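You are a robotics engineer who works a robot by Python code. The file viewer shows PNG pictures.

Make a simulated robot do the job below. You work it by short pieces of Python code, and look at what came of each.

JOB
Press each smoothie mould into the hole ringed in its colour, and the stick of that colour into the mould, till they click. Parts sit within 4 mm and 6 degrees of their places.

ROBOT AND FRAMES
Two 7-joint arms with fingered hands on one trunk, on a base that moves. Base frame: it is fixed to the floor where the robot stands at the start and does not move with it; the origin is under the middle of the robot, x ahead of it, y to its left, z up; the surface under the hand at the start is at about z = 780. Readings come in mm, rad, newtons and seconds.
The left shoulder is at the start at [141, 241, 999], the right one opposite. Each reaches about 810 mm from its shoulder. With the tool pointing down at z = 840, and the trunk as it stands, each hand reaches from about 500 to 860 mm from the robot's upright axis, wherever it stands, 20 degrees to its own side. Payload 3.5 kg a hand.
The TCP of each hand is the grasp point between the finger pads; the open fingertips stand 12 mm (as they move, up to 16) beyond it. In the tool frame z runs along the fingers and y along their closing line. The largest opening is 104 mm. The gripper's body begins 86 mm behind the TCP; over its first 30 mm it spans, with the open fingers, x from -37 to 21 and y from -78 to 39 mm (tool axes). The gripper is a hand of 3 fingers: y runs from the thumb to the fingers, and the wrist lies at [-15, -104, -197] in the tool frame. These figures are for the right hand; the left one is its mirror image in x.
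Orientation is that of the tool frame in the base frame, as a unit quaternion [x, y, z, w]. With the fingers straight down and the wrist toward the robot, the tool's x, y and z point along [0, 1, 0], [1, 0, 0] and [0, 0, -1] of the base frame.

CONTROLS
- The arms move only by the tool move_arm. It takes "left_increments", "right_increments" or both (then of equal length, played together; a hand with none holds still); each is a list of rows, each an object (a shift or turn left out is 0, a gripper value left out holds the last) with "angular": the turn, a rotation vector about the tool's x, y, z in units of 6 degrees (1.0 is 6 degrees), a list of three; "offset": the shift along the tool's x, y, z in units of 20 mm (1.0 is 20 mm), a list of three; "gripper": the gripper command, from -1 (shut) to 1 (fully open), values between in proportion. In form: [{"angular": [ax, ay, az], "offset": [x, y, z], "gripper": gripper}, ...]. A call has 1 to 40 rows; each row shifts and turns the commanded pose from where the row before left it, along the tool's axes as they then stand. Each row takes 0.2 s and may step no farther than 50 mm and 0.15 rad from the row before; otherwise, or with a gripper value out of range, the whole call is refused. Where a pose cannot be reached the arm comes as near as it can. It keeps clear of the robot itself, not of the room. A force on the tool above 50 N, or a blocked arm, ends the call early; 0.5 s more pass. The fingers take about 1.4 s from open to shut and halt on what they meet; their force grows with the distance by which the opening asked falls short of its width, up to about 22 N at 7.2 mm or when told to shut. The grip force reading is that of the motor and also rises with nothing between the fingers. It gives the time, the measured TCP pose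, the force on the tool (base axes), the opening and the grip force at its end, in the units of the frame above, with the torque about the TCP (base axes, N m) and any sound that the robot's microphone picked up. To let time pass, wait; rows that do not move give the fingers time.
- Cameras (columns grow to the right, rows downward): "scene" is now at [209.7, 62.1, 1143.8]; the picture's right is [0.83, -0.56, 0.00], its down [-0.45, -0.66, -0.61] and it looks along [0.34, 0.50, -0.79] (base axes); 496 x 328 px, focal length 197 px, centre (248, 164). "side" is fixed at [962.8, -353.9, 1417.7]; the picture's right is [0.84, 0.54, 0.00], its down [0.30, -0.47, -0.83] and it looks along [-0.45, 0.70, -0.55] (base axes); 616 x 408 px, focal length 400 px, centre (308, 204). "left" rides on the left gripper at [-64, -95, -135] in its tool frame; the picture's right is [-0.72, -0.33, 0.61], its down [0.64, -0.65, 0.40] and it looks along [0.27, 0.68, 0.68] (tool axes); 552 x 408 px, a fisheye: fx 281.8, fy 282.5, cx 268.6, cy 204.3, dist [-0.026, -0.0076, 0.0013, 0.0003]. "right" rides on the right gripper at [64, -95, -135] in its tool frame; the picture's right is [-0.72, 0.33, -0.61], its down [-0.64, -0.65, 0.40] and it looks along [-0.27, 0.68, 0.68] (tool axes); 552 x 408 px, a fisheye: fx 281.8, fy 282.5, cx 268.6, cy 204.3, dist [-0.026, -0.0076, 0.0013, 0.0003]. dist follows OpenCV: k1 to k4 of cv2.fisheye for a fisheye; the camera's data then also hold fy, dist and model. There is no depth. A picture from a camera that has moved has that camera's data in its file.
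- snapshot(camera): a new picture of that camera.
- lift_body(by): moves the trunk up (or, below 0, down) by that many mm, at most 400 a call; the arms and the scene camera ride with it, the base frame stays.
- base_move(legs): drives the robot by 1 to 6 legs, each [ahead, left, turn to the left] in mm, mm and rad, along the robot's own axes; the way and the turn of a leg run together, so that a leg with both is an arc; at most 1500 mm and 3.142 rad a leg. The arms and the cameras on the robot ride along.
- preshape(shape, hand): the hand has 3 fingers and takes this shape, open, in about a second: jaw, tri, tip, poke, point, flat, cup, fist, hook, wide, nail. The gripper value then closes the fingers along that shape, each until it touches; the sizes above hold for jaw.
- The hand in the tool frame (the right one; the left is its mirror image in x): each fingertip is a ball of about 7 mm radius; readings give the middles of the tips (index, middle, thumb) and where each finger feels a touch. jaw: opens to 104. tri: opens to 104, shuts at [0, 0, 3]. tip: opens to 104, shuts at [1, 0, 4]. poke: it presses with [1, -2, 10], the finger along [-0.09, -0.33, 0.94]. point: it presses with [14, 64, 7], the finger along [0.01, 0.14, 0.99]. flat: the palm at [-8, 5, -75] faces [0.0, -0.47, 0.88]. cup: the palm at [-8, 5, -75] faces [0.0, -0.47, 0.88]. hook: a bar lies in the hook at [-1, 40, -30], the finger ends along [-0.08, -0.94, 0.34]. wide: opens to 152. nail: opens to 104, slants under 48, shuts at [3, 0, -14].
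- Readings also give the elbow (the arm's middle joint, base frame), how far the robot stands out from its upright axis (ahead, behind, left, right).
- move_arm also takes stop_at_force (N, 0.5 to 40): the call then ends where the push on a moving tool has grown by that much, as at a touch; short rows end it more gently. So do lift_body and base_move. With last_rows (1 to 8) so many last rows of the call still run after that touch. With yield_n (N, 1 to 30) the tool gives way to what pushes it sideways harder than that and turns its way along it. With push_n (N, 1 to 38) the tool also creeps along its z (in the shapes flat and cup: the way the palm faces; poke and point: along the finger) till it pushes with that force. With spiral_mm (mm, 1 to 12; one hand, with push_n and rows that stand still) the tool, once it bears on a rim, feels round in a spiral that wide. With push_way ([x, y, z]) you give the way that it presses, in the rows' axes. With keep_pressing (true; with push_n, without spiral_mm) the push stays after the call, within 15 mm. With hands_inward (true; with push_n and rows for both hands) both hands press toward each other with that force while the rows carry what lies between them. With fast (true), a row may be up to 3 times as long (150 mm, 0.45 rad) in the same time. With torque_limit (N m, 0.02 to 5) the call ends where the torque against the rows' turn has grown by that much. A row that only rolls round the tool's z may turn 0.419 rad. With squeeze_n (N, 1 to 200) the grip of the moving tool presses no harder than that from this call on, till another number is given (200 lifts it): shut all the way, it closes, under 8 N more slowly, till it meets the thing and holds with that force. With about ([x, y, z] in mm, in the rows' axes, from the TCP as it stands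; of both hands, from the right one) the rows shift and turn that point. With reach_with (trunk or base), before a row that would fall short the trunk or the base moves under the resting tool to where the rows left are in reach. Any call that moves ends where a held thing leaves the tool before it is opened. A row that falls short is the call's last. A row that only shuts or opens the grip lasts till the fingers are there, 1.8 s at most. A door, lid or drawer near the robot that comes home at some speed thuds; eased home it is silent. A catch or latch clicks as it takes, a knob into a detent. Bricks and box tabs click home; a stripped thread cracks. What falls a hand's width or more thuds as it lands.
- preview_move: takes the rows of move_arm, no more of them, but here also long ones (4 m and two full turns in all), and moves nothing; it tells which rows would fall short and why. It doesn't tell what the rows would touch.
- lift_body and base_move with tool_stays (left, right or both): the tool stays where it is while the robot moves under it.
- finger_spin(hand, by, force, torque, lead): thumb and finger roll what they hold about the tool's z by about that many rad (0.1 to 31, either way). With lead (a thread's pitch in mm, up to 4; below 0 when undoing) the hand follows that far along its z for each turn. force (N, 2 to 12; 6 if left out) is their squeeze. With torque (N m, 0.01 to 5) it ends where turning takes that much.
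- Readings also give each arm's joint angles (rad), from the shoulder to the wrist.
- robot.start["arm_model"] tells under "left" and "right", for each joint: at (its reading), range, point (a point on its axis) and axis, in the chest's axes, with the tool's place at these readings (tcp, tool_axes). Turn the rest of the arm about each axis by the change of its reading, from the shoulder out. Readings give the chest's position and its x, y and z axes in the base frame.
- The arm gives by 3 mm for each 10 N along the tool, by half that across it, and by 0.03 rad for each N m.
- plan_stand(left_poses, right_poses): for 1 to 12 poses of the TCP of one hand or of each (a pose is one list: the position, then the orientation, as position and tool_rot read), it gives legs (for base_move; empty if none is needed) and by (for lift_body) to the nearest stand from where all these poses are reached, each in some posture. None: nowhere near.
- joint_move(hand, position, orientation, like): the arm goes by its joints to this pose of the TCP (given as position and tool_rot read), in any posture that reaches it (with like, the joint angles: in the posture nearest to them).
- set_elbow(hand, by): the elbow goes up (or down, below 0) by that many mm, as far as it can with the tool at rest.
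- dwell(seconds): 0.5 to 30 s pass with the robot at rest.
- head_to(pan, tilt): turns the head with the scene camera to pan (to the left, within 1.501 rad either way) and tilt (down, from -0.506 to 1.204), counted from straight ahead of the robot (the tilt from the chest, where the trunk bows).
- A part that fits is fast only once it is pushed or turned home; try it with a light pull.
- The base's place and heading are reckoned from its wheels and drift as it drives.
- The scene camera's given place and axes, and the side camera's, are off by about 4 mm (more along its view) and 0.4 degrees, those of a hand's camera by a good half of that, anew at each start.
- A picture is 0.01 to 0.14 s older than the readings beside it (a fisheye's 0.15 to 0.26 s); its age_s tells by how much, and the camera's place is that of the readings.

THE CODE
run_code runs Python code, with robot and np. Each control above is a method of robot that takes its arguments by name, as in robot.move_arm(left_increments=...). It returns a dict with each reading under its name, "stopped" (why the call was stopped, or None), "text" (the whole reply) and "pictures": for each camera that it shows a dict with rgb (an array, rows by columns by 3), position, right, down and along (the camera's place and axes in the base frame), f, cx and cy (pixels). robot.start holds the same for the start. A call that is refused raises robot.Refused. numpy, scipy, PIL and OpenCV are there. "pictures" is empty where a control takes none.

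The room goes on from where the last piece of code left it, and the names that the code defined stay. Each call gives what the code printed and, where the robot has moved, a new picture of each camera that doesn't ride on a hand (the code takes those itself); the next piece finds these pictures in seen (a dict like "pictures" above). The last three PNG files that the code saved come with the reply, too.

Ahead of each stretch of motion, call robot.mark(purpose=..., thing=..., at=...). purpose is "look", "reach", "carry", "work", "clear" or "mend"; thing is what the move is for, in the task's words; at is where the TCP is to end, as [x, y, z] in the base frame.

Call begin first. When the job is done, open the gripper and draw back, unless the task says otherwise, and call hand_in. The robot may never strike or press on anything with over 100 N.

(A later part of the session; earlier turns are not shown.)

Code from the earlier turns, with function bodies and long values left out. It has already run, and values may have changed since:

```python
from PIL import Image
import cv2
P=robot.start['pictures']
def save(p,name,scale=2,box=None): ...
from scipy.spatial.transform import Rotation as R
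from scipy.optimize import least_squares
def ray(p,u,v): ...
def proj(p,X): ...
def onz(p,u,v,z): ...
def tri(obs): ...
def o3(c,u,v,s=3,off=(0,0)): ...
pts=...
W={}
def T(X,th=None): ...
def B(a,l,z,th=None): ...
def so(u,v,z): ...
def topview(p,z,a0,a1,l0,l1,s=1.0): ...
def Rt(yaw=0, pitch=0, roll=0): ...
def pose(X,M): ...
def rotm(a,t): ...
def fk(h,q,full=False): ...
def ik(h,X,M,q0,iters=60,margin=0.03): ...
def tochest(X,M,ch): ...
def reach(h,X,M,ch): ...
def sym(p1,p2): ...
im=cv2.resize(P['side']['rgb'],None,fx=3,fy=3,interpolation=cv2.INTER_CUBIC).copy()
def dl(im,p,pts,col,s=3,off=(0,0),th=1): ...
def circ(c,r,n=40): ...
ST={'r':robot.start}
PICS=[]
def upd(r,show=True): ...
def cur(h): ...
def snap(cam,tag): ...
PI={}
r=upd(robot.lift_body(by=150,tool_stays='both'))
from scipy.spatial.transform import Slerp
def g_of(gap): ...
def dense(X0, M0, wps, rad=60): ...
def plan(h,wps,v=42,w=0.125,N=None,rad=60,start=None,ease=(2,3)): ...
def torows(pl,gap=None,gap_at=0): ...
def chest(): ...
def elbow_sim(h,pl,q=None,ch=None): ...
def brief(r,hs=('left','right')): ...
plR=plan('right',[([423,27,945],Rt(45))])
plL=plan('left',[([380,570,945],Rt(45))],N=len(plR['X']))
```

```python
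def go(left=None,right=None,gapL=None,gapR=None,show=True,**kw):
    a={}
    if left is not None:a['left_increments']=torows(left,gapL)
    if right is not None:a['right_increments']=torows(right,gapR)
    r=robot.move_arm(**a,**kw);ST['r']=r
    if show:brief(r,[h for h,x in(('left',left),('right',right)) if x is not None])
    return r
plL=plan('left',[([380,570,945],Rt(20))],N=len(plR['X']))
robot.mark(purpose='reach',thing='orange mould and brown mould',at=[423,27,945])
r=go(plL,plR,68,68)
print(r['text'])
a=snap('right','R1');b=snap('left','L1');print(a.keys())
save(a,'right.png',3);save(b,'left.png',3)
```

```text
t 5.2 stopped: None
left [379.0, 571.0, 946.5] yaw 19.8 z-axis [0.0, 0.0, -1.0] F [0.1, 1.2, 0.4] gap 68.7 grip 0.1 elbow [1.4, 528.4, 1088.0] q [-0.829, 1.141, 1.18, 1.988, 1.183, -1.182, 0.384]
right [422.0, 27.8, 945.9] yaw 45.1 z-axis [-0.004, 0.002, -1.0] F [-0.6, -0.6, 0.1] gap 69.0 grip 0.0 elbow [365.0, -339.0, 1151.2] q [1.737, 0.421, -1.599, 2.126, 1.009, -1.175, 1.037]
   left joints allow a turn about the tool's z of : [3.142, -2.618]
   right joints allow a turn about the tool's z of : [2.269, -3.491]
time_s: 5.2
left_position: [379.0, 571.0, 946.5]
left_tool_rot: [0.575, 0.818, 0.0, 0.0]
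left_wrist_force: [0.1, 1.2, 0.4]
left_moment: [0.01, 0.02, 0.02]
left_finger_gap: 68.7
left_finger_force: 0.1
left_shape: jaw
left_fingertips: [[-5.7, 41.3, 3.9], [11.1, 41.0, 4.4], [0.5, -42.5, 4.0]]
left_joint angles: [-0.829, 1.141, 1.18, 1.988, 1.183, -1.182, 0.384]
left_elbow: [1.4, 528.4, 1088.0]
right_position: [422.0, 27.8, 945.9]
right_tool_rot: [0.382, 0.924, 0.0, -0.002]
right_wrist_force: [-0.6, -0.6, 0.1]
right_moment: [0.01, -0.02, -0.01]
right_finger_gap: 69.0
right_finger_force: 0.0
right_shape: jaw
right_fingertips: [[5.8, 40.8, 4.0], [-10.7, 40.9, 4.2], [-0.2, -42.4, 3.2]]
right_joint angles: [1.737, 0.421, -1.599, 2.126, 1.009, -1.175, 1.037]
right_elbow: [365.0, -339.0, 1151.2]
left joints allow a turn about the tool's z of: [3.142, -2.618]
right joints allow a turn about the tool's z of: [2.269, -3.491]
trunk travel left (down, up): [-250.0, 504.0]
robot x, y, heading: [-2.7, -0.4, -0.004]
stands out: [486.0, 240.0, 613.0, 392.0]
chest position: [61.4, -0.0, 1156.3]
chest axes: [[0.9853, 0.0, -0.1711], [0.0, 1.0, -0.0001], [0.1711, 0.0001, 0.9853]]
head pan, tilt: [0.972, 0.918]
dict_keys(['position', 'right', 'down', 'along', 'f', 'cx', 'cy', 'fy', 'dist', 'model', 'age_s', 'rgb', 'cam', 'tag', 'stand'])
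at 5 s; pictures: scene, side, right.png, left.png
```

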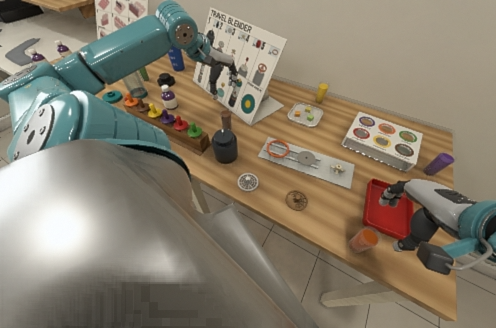

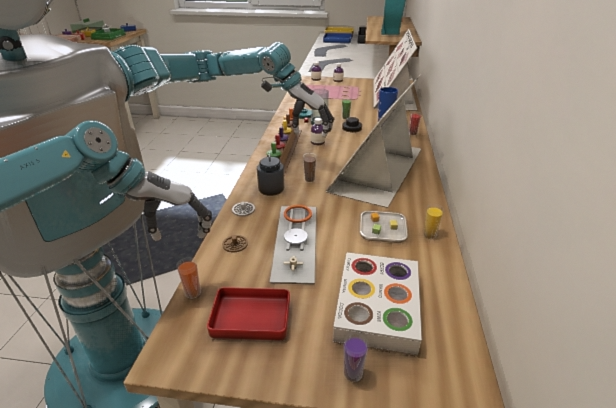

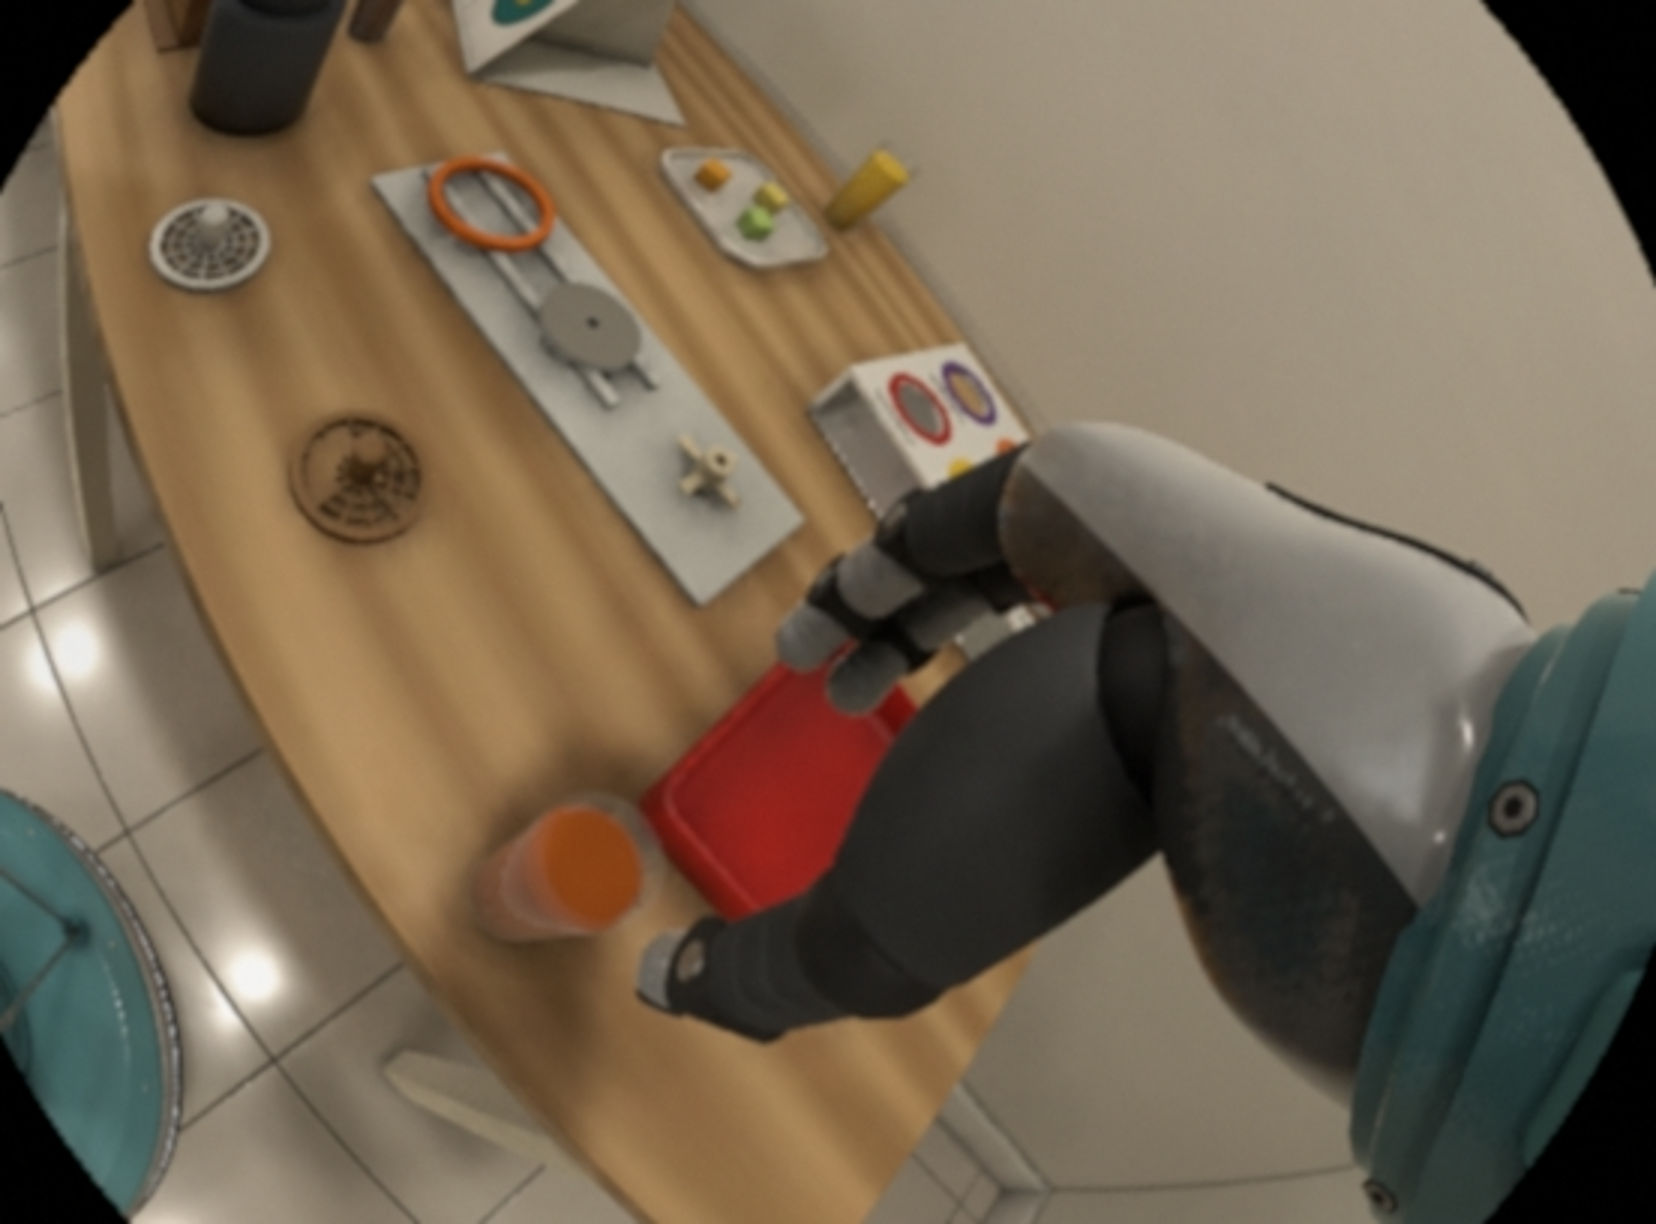

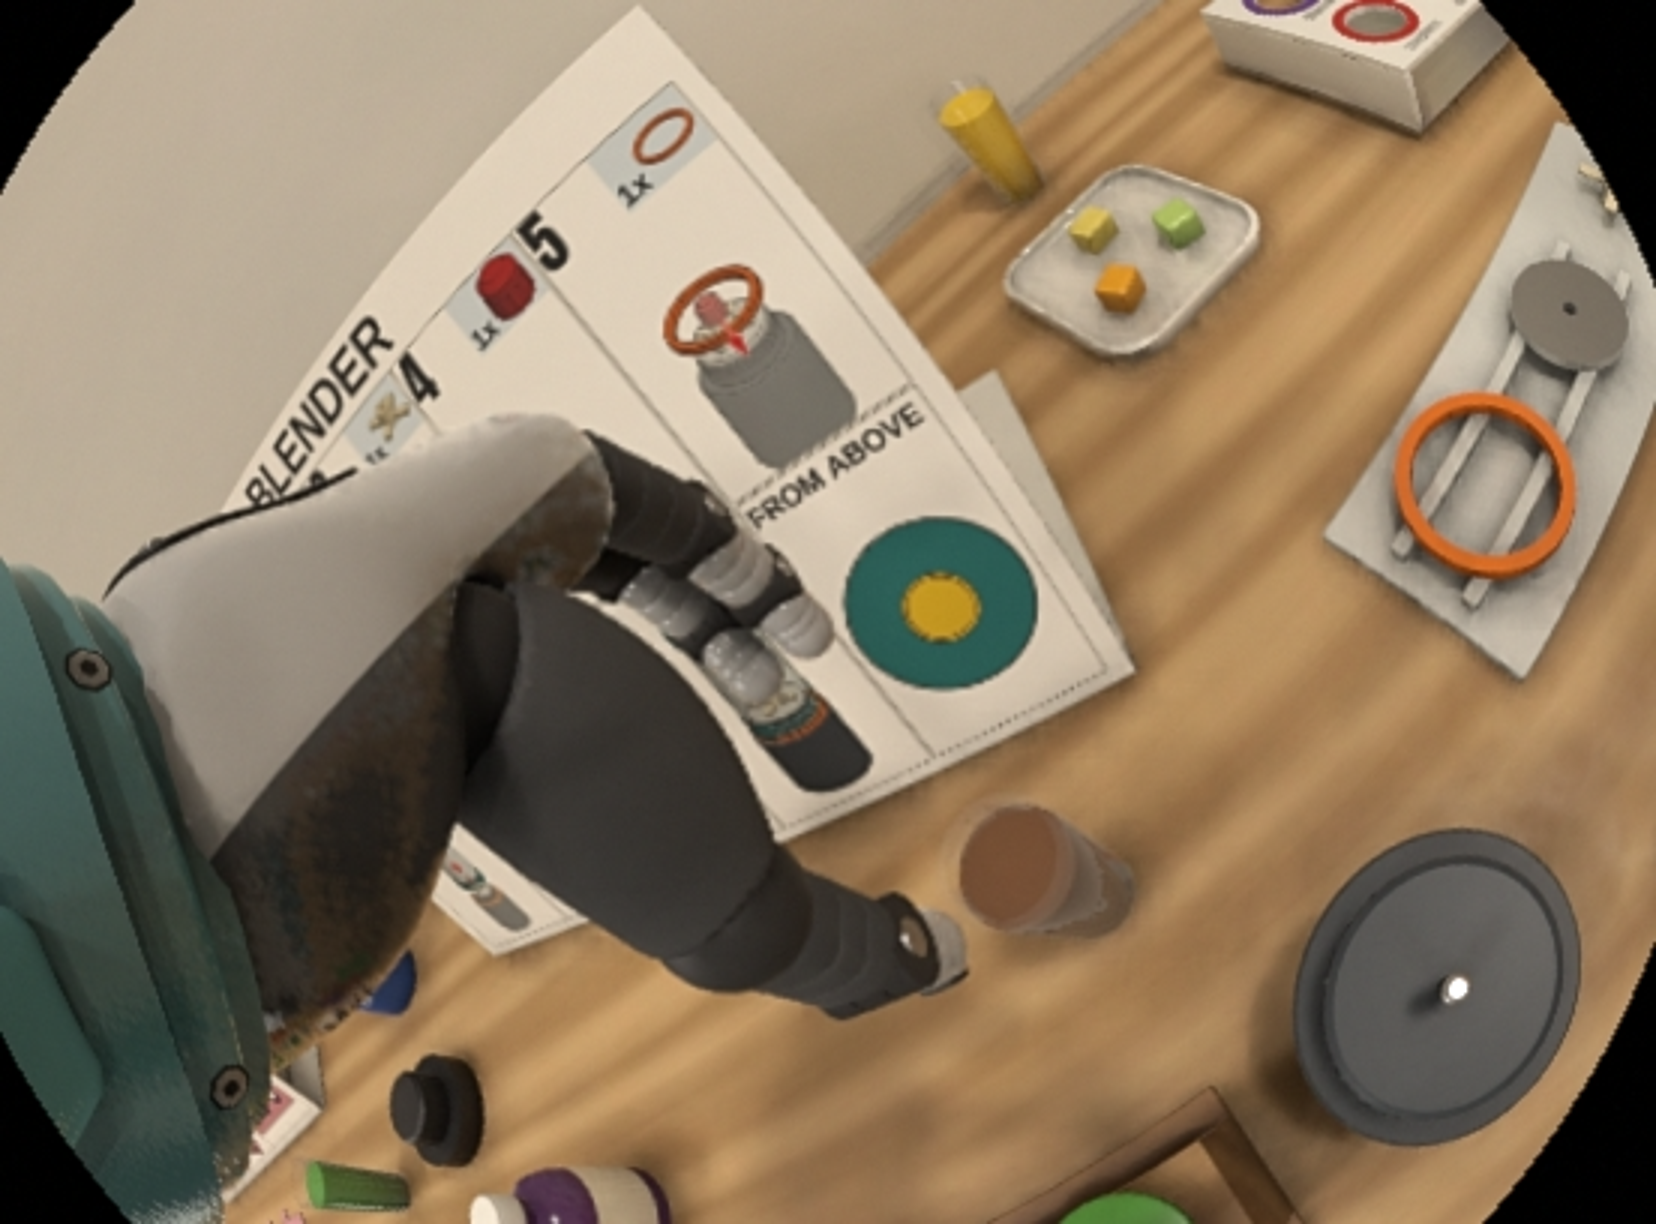

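```python
from scipy.ndimage import map_coordinates,gaussian_filter1d
CAL={c:np.zeros(6) for c in ['scene','side','left','right']}
ODO={0:np.zeros(3)}
PIV={0:np.zeros(2)}
def odoT(s,ODO_=None):
    o=(ODO_ or ODO)[s];Rz=rotm([0,0,1],np.radians(o[2]));pv=np.r_[PIV[s],0]
    return Rz,pv-Rz@pv+np.array([o[0],o[1],0])
def w2b(X,s=None):
    Rz,t=odoT(ST.get('stand',0) if s is None else s);return (np.asarray(X,float)-t)@Rz
def b2w(X,s=None):
    Rz,t=odoT(ST.get('stand',0) if s is None else s);return np.asarray(X,float)@Rz.T+t
def cp(p,CAL_=None,ODO_=None,world=True):
    c=(CAL_ or CAL)[p['cam']]
    M=np.array([p['right'],p['down'],p['along']]).T
    pos=np.array(p['position'])+M@c[:3];M=M@R.from_rotvec(np.radians(c[3:])).as_matrix()
    if 'jit' in p: pos=pos+p['jit'][:3];M=R.from_rotvec(np.radians(p['jit'][3:])).as_matrix()@M
    if p['cam']!='side' and world:
        Rz,t=odoT(p['stand'],ODO_);pos=Rz@pos+t;M=Rz@M
    q=dict(p);q.update(position=pos,right=M[:,0],down=M[:,1],along=M[:,2]);return q
def lab(p):
    if 'lab' not in p: p['lab']=cv2.cvtColor(p['rgb'].astype(np.float32)/255,cv2.COLOR_RGB2Lab)
    return p['lab']
def samp(img,uv):
    return np.stack([map_coordinates(img[...,k],[uv[...,1],uv[...,0]],order=1,mode='nearest') for k in range(3)],-1)
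def fitcirc(p,X,r,span=4,wl=0.4,arc=None,fixr=False,q=None,it=2):
    q=cp(p) if q is None else q;X=np.array(X,float);L=lab(p)
    for _ in range(it):
        th=np.radians(np.arange(0,360,5.) if arc is None else np.arange(arc[0],arc[1],4.))
        rr=np.arange(r-span,r+span,0.2)
        G=X+np.stack([np.cos(th)[:,None]*rr,np.sin(th)[:,None]*rr,0*th[:,None]*rr],-1)
        v=samp(L,proj(q,G))*[wl,1,1]
        g=np.linalg.norm(gaussian_filter1d(v,4,axis=1,order=1,mode='nearest'),axis=-1)
        k=g.argmax(1);w=g.max(1);ok=(k>1)&(k<len(rr)-2)
        E=G[np.arange(len(th)),k][ok,:2];w=w[ok];w=np.minimum(w/np.median(w),1.2)
        f=least_squares(lambda v:np.r_[w*(np.hypot(*(E-v[:2]).T)-v[2]),(v[2]-r)*(20 if fixr else 0.01)],[X[0],X[1],r],loss='soft_l1',f_scale=0.3)
        X[:2]=f.x[:2]
        if not fixr:r=f.x[2]
    return X,f.x[2],float(np.median(np.abs(f.fun))),int(ok.sum())
def rect(p,X,half=40,s=5,circles=(),q=None):
    q=cp(p) if q is None else q
    a=np.arange(half,-half,-1/s);A,Bb=np.meshgrid(a,a,indexing='ij')
    G=np.stack([X[0]+A,X[1]+Bb,np.full_like(A,X[2])],-1);uv=proj(q,G).astype(np.float32)
    im=cv2.remap(p['rgb'],uv[...,0],uv[...,1],cv2.INTER_CUBIC).copy()
    for c,r in circles:
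        cv2.circle(im,(int((half-(c[1]-X[1]))*s*16),int((half-(c[0]-X[0]))*s*16)),int(r*s*16),(0,255,255),1,cv2.LINE_AA,4)
    return im
OBS={}
def addo(tag,name,u,v,s=3,off=(0,0),sig=0.6): OBS[(tag,name)]=((u+.5)/s-.5+off[0],(v+.5)/s-.5+off[1],sig)
for n,d in pts.items():
    if n.startswith('table_c'):continue
    for c,uv in d.items(): addo(c+'0',n,*uv,sig=0.7)
for t,n,u,v in [('R1','plate_c1',372,180),('R1','plate_c2',701,605),('R1','stand_corner',467,76),('R1','stand_back',686,127),('R1','h_red',920,409),('R1','h_purple',968,394),('R1','orange_top',589,866),('R1','yellow_top',889,168),
 ('L1','plate_c1',1521,679),('L1','stand_corner',1136,673),('L1','stand_back',998,371),('L1','h_red',1376,20),('L1','brown_top',1011,865),('L1','motor_tip',1457,989),('L1','yellow_top',967,107),
 ('R1','disc',592,322),('L1','disc',1569,308),('left0','disc',1152,436),('right0','disc',123,670),('scene0','disc',894,395),('side0','disc',887,706),
 ('R1','blade',721,459),('left0','blade',1194,299),('right0','blade',261,699),('scene0','blade',1021,425),('side0','blade',879,777),
 ('R1','plate_c3',804,520),('left0','plate_c3',1156,264),('right0','plate_c3',338,656),('scene0','plate_c3',1083,424),('side0','plate_c3',945,848),('L1','plate_c3',1558,122),
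 ('L1','plate_c4',1324,537),('left0','plate_c4',994,660),('scene0','plate_c4',754,327),('side0','plate_c4',948,621),('R1','plate_c4',503,152),
 ('L1','hold_nl',1409,70),('left0','hold_nl',1027,282),('right0','hold_nl',292,520),('side0','hold_nl',1041,758),('R1','hold_nl',853,368),('scene0','hold_nl',1049,317),
 ('L1','hold_fl',1201,13),('left0','hold_fl',877,261),('right0','hold_fl',370,361),('side0','hold_fl',1254,784),('R1','hold_fl',963,343),('scene0','hold_fl',1098,234),
 ('R1','oring',491,204),('L1','oring',1485,485),('left0','oring',1095,589),('scene0','oring',785,363),('side0','oring',894,641),
 ('R1','strainer',210,245),('left0','strainer',1341,753),('scene0','strainer',658,487),('side0','strainer',730,626)]:
    addo(t,n,u,v,sig=0.7)
def BA(verbose=True,thr=1.5):
    names=sorted({n for t,n in OBS});names=[n for n in names if sum(1 for t,m in OBS if m==n)>=2 or n in ZPRI]
    for n in names:
        if n not in W:
            ob=[(cp(PI[t]),*OBS[(t,m)][:2]) for t,m in OBS if m==n]
            W[n]=tri(ob)[0] if len(ob)>1 else onz(*ob[0],ZPRI[n][0])
    tags=sorted({t for t,n in OBS if n in names});cams=list(CAL);stands=[s for s in ODO if s!=0]
    idx={n:i for i,n in enumerate(names)}
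    by={t:[(idx[n],*OBS[(tt,n)]) for tt,n in OBS if tt==t and n in idx] for t in tags}
    by={t:np.array(v) for t,v in by.items()}
    jt=[t for t in tags if PI[t]['cam']!='side']
    x0=np.r_[np.concatenate([CAL[c] for c in cams]),np.concatenate([ODO[s] for s in stands]+[[]]),np.concatenate([PI[t].get('jit',np.zeros(6)) for t in jt]),np.concatenate([W[n] for n in names])]
    n1=24;n2=n1+3*len(stands);n3=n2+6*len(jt)
    sg=np.r_[[3,3,5,.3,.3,.3]*2,[2,2,3,.2,.2,.2]*2,[30,30,2]*len(stands),[.3,.3,.3,.03,.03,.03]*len(jt)]
    def un(x):
        C={c:x[6*i:6*i+6] for i,c in enumerate(cams)};O={0:np.zeros(3)};O.update({s:x[n1+3*i:n1+3*i+3] for i,s in enumerate(stands)})
        J={t:x[n2+6*i:n2+6*i+6] for i,t in enumerate(jt)}
        return C,O,J,x[n3:].reshape(-1,3)
    zp=[(idx[n],*ZPRI[n]) for n in ZPRI if n in idx]
    def res(x,det=False):
        C,O,J,L=un(x);out=[];D={}
        for t in tags:
            p=dict(PI[t])
            if t in J:p['jit']=J[t]
            o=by[t];e=proj(cp(p,C,O),L[o[:,0].astype(int)])-o[:,1:3];D[t]=e;out.append((e/o[:,3:4]).ravel())
        if det:return D
        return np.concatenate(out+[x[:n3]/sg,[(L[i,2]-z)/s for i,z,s in zp]])
    f=least_squares(res,x0,loss='soft_l1',f_scale=1.5,x_scale='jac',max_nfev=30)
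    C,O,J,L=un(f.x)
    for c in C:CAL[c]=C[c].copy()
    for s in O:ODO[s]=O[s].copy()
    for t in J:PI[t]['jit']=J[t].copy()
    for n in names:W[n]=L[idx[n]].copy()
    cov=np.linalg.inv(f.jac.T@f.jac);sd=np.sqrt(np.diag(cov));SD.update({n:sd[n3+3*idx[n]:n3+3*idx[n]+3] for n in names})
    D=res(f.x,True)
    if verbose:
        for i,c in enumerate(cams):print(c,np.round(CAL[c],2).tolist(),'sd',np.round(sd[6*i:6*i+6],2).tolist())
        for s in stands:print('odo',s,np.round(ODO[s],2).tolist())
        print('rms',{t:round(float(np.sqrt((D[t]**2).mean())),2) for t in tags})
        for t in tags:
            for o,e in zip(by[t],D[t]):
                if np.hypot(*e)>thr:print('  big',t,names[int(o[0])],e)
ZPRI={};SD={}
# refine rings
for t in ['scene0','side0','left0','right0','R1']:
    for n in [k for k in W if k.startswith('h_')]:
        if (t,n) in OBS:
            p=PI[t];X=onz(cp(p),*OBS[(t,n)][:2],832);c,r_,e,k=fitcirc(p,X,26.5,3.5)
            OBS[(t,n)]=(*proj(cp(p),c),0.3);print(t,n,round(r_,1),round(e,2),end='; ')
print();BA()
for n in W:
    if n in SD:print(n,W[n],SD[n])
```

```text
scene0 h_red 27.1 0.59; scene0 h_purple 27.4 0.59; scene0 h_yellow 27.8 0.55; scene0 h_orange 27.5 0.47; scene0 h_brown 27.3 0.37; scene0 h_green 27.5 0.38; side0 h_red 26.7 0.25; side0 h_purple 26.7 0.25; side0 h_yellow 26.9 0.14; side0 h_orange 26.8 0.18; side0 h_brown 27.0 0.24; side0 h_green 26.9 0.14; left0 h_red 27.0 0.43; left0 h_purple 27.2 0.53; left0 h_yellow 28.0 0.52; left0 h_orange 27.4 0.39; left0 h_brown 27.2 0.31; left0 h_green 27.3 0.57; right0 h_red 26.5 0.14; right0 h_purple 26.6 0.26; right0 h_yellow 27.3 0.18; right0 h_orange 26.8 0.29; right0 h_brown 26.4 0.31; right0 h_green 26.9 0.29; R1 h_red 26.4 0.42; R1 h_purple 26.8 0.54; 
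scene [-2.38, 3.84, -1.63, -0.33, -0.28, -0.15] sd [1.65, 1.99, 2.04, 0.19, 0.16, 0.13]
side [-3.06, -1.26, -1.46, -0.21, -0.21, -0.07] sd [2.69, 2.43, 2.86, 0.14, 0.15, 0.17]
left [0.93, 0.17, -0.34, -0.24, 0.12, -0.09] sd [1.51, 1.51, 1.62, 0.13, 0.13, 0.12]
right [5.56, 0.84, 2.89, -0.23, 0.24, 0.2] sd [1.72, 1.48, 1.73, 0.15, 0.15, 0.12]
rms {'L1': 0.34, 'R1': 0.41, 'left0': 0.36, 'right0': 0.32, 'scene0': 0.36, 'side0': 0.34}
  big left0 hold_nl [-1.2 -1.2]
h_red [714.6 249.9 829.7] [1.3 1.3 2.2]
h_purple [781.8 276.5 829.8] [1.5 1.4 2.3]
h_yellow [739.  188.3 829.8] [1.4 1.3 2.3]
h_orange [806.2 214.7 829.9] [1.5 1.4 2.3]
h_brown [763.3 126.7 829.9] [1.4 1.3 2.3]
h_green [830.4 153.  830. ] [1.5 1.4 2.4]
yellow_top [785.3 496.  853.4] [2.1 1.8 2.5]
purple_top [799.3  38.7 855.8] [1.8 1.5 2.5]
orange_top [422.5  22.4 859. ] [1.2 1.1 2.2]
brown_top [374.5 571.7 853.7] [1.5 2.  3.3]
green_top [ 220.6 1092.   852. ] [3.5 9.4 4.7]
greenstick_top [247.5 554.9 881.1] [1.5 2.2 3. ]
orangestick_top [118.4 837.  878.6] [3.2 7.5 4.1]
motor_tip [304.2 459.9 898.8] [1.2 1.3 2.3]
stand_corner [454.1 534.5 782.8] [1.6 1.6 2.6]
stand_back [643.5 555.6 782.8] [2.  2.1 2.7]
plate_c1 [390.2 393.5 783.7] [1.3 1.4 2.3]
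plate_c2 [544.1 135.8 786.3] [1.4 1.3 2.4]
blade [559.7 204.6 809.3] [1.4 1.4 2.3]
disc [509.  290.5 800.1] [1.3 1.3 2.2]
hold_fl [806.7 327.7 828.7] [1.9 1.6 2.5]
hold_nl [660.9 269.  828.1] [1.6 1.5 2.3]
oring [458.7 375.  796. ] [1.3 1.4 2.3]
plate_c3 [628.2 187.  786.3] [1.5 1.4 2.3]
plate_c4 [473.9 444.1 785.3] [1.4 1.4 2.4]
strainer [304.9 328.  781.9] [1.3 1.4 2.4]
at 5 s; pictures: none, as the robot has not moved
```

```python
def crop(p,X,half=50,s=7,q=None):
    q=cp(p) if q is None else q
    c=np.round(proj(q,X)).astype(int);off=c-half
    im=cv2.warpAffine(p['rgb'],np.array([[s,0,(-off[0]+.5)*s-.5],[0,s,(-off[1]+.5)*s-.5]],float),(2*half*s,2*half*s),flags=cv2.INTER_CUBIC)
    return im,q,off,s
def ball(im,q,off,s,X,r,col):
    d=X-q['position'];d/=np.linalg.norm(d);e1=np.cross(d,[0,0,1.]);e1/=np.linalg.norm(e1);e2=np.cross(d,e1)
    t=np.linspace(0,2*np.pi,40);dl(im,q,X+r*(np.cos(t)[:,None]*e1+np.sin(t)[:,None]*e2),col,s,off)
ims=[]
for h,t,n in (('right','R1','orange_top'),('left','L1','brown_top')):
    X,M=cur(h);p=PI[t]
    im,q,off,s=crop(p,X+[0,0,-25],80,5)
    for f in ST['r'][h+'_fingertips']:
        ball(im,q,off,s,X+M@f,7,(0,255,0));ball(im,p,off,s,X+M@f,7,(255,0,0))
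    c=W[n]
    dl(im,q,circ([c[0],c[1],c[2]],17),(0,255,255),s,off);dl(im,q,circ([c[0],c[1],866],20),(255,255,0),s,off);dl(im,q,circ([c[0],c[1],780],15),(255,255,0),s,off)
    ims.append(im)
Image.fromarray(np.hstack(ims)).save('o.png')
Image.fromarray(np.hstack([crop(PI[t],W[n]-[0,0,25],42,9)[0] for t,n in (('R1','orange_top'),('L1','brown_top'))])).save('o2.png')
```

```text
at 5 s; pictures: o.png, o2.png
```

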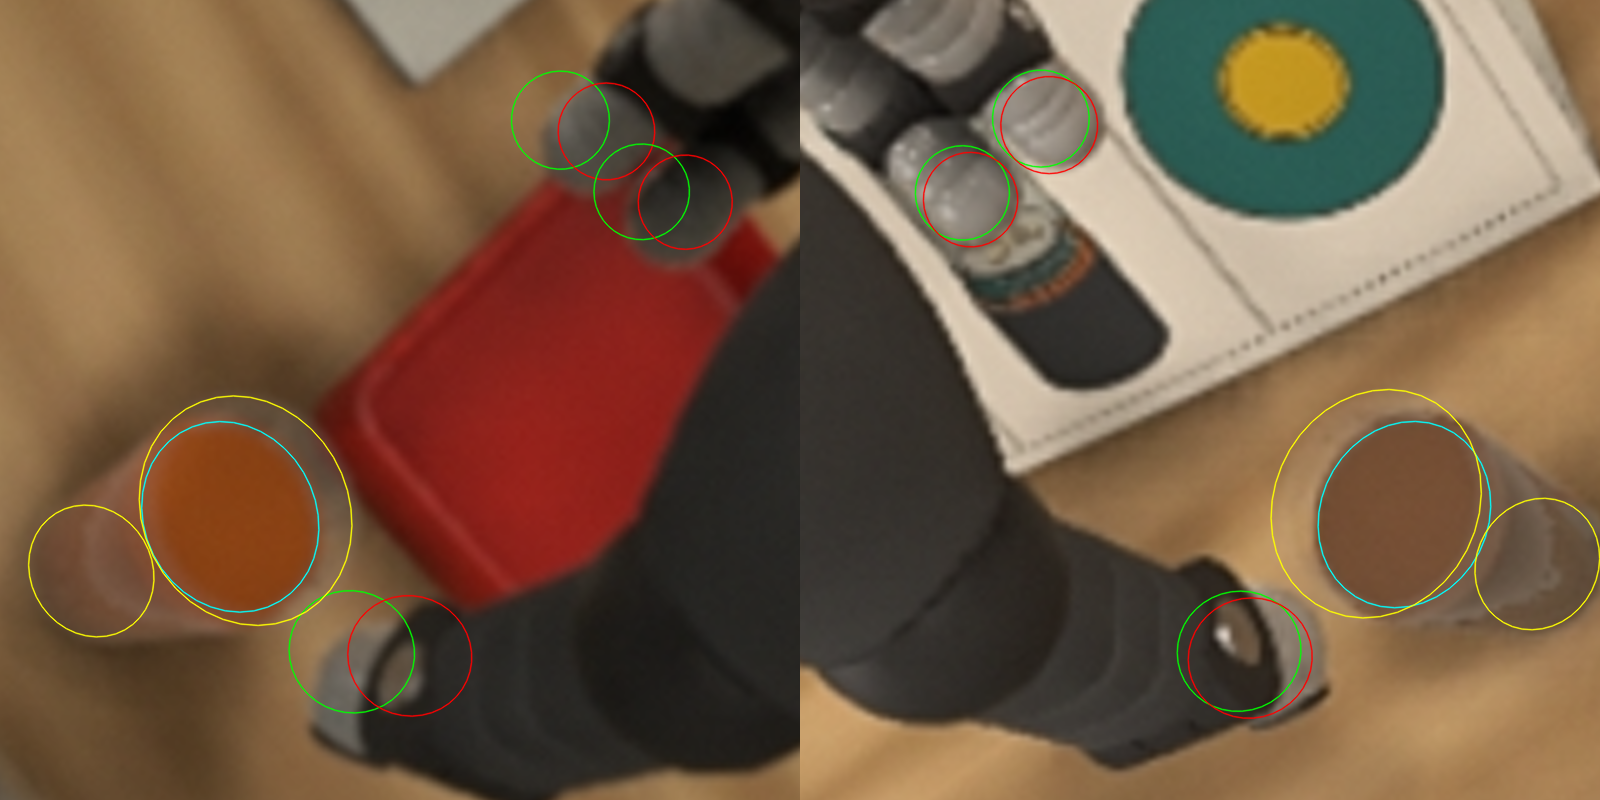

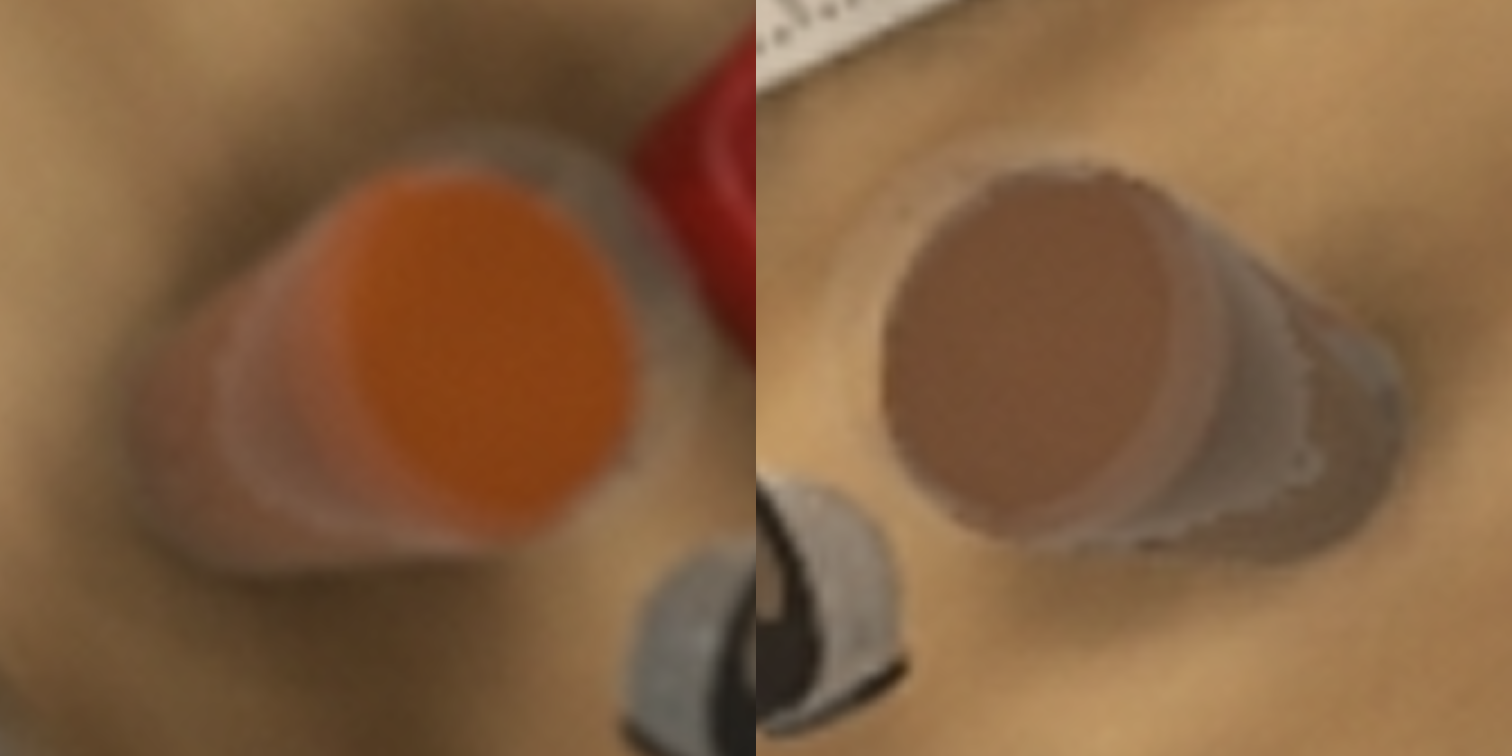

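```python
s1=snap('side','side1');c1=snap('scene','scene1');r1=snap('right','R1b')
print(np.abs(r1['rgb'].astype(int)-PI['R1']['rgb']).mean(),r1['position'],PI['R1']['position'])
ims=[]
for p,st in ((PI['side0'],robot.start),(s1,ST['r']),(c1,ST['r'])):
    row=[]
    for h in ('right','left'):
        X=np.array(st[h+'_position']);M=R.from_quat(st[h+'_tool_rot']).as_matrix()
        im,q,off,s=crop(p,X+[0,0,10],36,8)
        for f in st[h+'_fingertips']: ball(im,q,off,s,X+M@f,7,(0,255,0))
        row.append(im)
    ims.append(np.vstack(row))
Image.fromarray(np.hstack(ims)).save('o.png')
Lm=cv2.warpAffine(PI['L1']['rgb'],np.array([[-1,0,2*268.6],[0,1,0]],float),(552,408))
gl=cv2.cvtColor(Lm,cv2.COLOR_RGB2GRAY);gr=cv2.cvtColor(PI['R1']['rgb'],cv2.COLOR_RGB2GRAY)
save(np.dstack([gr,gl,gl]),'o2.png',3,(190,120,552,408))
```

```text
17.082584422657952 [ 308.7    5.  1081.7] [ 308.7    5.  1081.7]
at 5 s; pictures: o.png, o2.png
```

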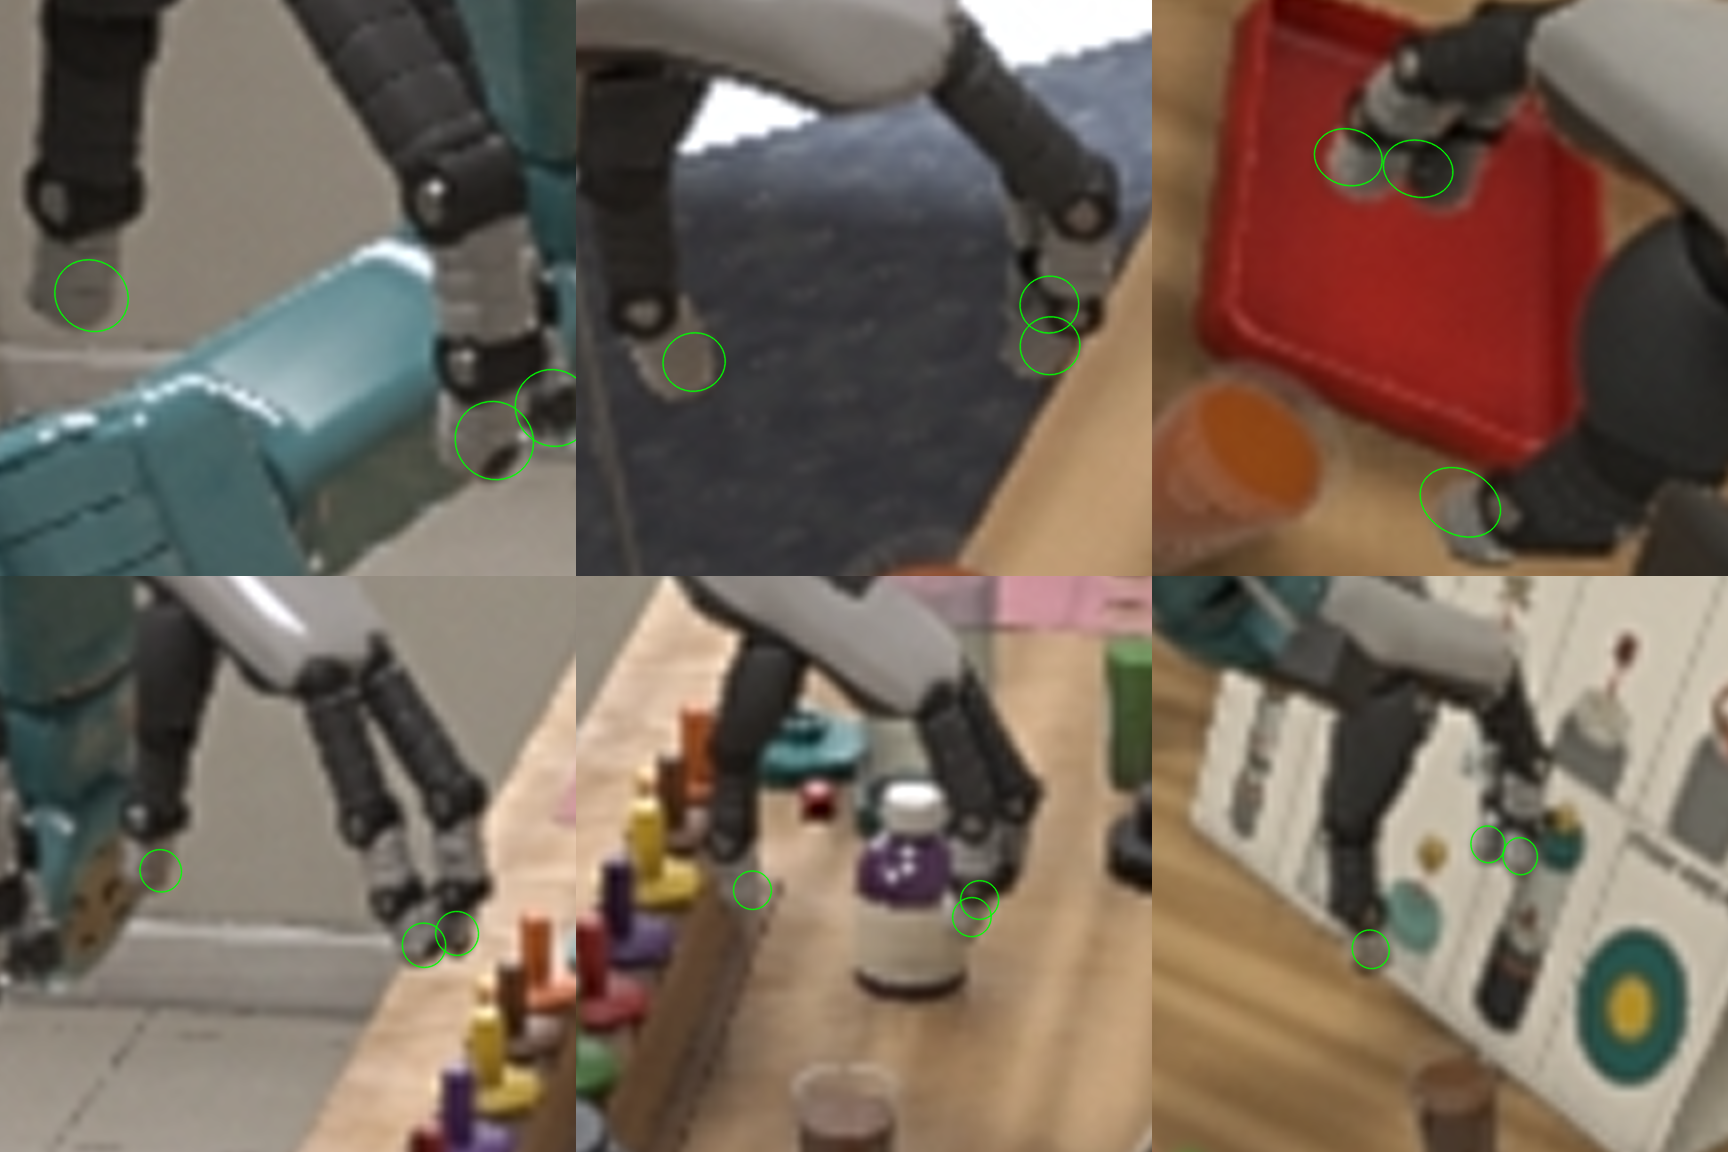

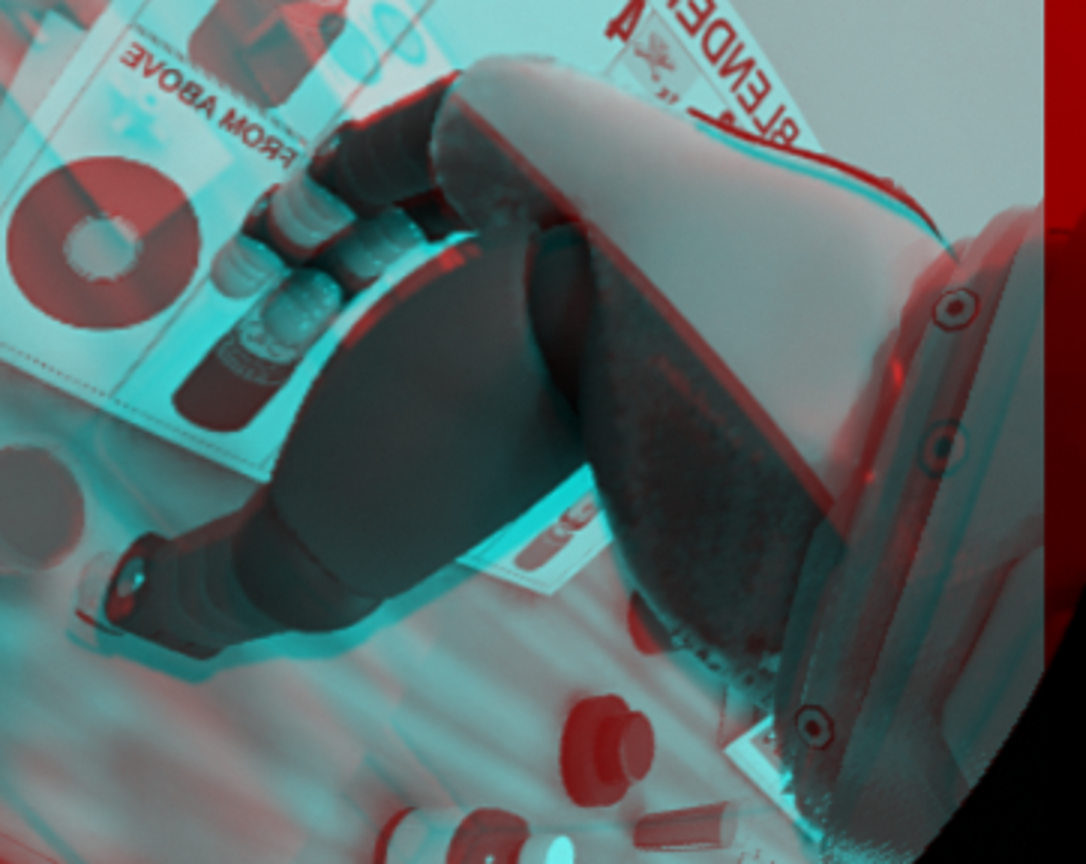

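```python
l1=snap('left','L1b')
def flow(a,b):
    ga=cv2.cvtColor(a['rgb'],cv2.COLOR_RGB2GRAY);gb=cv2.cvtColor(b['rgb'],cv2.COLOR_RGB2GRAY)
    gb=np.clip(gb*(ga.mean()/gb.mean()),0,255).astype(np.uint8)
    p0=cv2.goodFeaturesToTrack(ga,40,0.05,20);p1,st,er=cv2.calcOpticalFlowPyrLK(ga,gb,p0,None)
    return np.c_[p0[:,0],(p1-p0)[:,0]]
for a,b in (('R1','R1b'),('L1','L1b')):
    print(PI[a]['age_s'],PI[b]['age_s'],PI[a]['rgb'].mean(),PI[b]['rgb'].mean());print(flow(PI[a],PI[b])[:14].T)
Image.fromarray(np.hstack([PI['R1b']['rgb'],PI['L1b']['rgb']])).save('o.png')
```

```text
0.228 0.228 99.96580319929905 117.03658857866819
[[386.  422.  240.  343.   10.   77.  217.  330.  315.  479.   43.  165.  550.  255. ]
 [285.  161.  153.  206.  202.   70.  129.  140.  122.  279.  405.   85.   91.   77. ]
 [  0.   -0.    0.    0.    0.    0.    0.1  -0.   -0.    0.    0.    0.  -52.6  -0. ]
 [ -0.   -0.   -0.   -0.    0.    0.    0.    0.   -0.   -0.    0.    0.  -86.6  -0. ]]
0.207 0.207 120.4098865089514 122.29973743724543
[[181. 117.  97. 135.  85. 152. 270. 299. 118. 537.  91. 301. 207. 257.]
 [ 80. 127. 140. 118. 165. 275. 156. 144. 156.  69. 358. 312.  62. 172.]
 [  0.   0.  -0.   0.  -0.  -0.   0.   0.  -0.  -0.   0.   0.  -0.   0.]
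 [  0.   0.  -0.   0.   0.   0.   0.   0.   0.   0.   0.  -0.   0.  -0.]]
at 5 s; pictures: o.png
```

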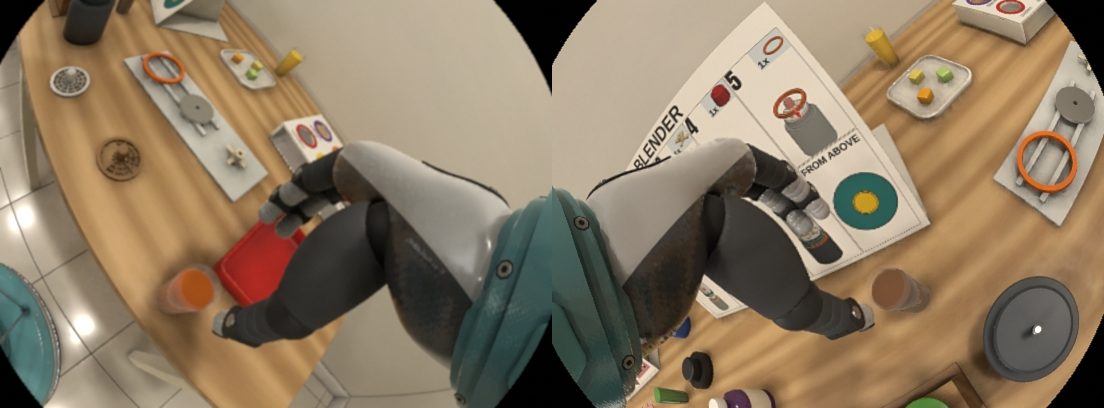

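```python
rows_=[]
for h,t in (('right','R1b'),('left','L1b')):
    X,M=cur(h);p=PI[t];row=[]
    F=[X+M@f for f in ST['r'][h+'_fingertips']]
    for c in ((F[0]+F[1])/2,F[2]):
        im,q,off,s=crop(p,c,26,11,q=p)
        for f in F: ball(im,p,off,s,f,7,(255,0,0))
        print(h,off,[proj(p,f) for f in F]);row.append(im)
    rows_.append(np.hstack(row))
Image.fromarray(np.vstack(rows_)).save('o.png')
```

```text
right [253 192] [array([270.8, 210.8]), array([286.5, 224.9]), array([231.4, 315.7])]
right [205 290] [array([270.8, 210.8]), array([286.5, 224.9]), array([231.4, 315.7])]
left [232 192] [array([266.3, 210.5]), array([250.6, 225.4]), array([306.5, 317.1])]
left [281 291] [array([266.3, 210.5]), array([250.6, 225.4]), array([306.5, 317.1])]
at 5 s; pictures: o.png
```

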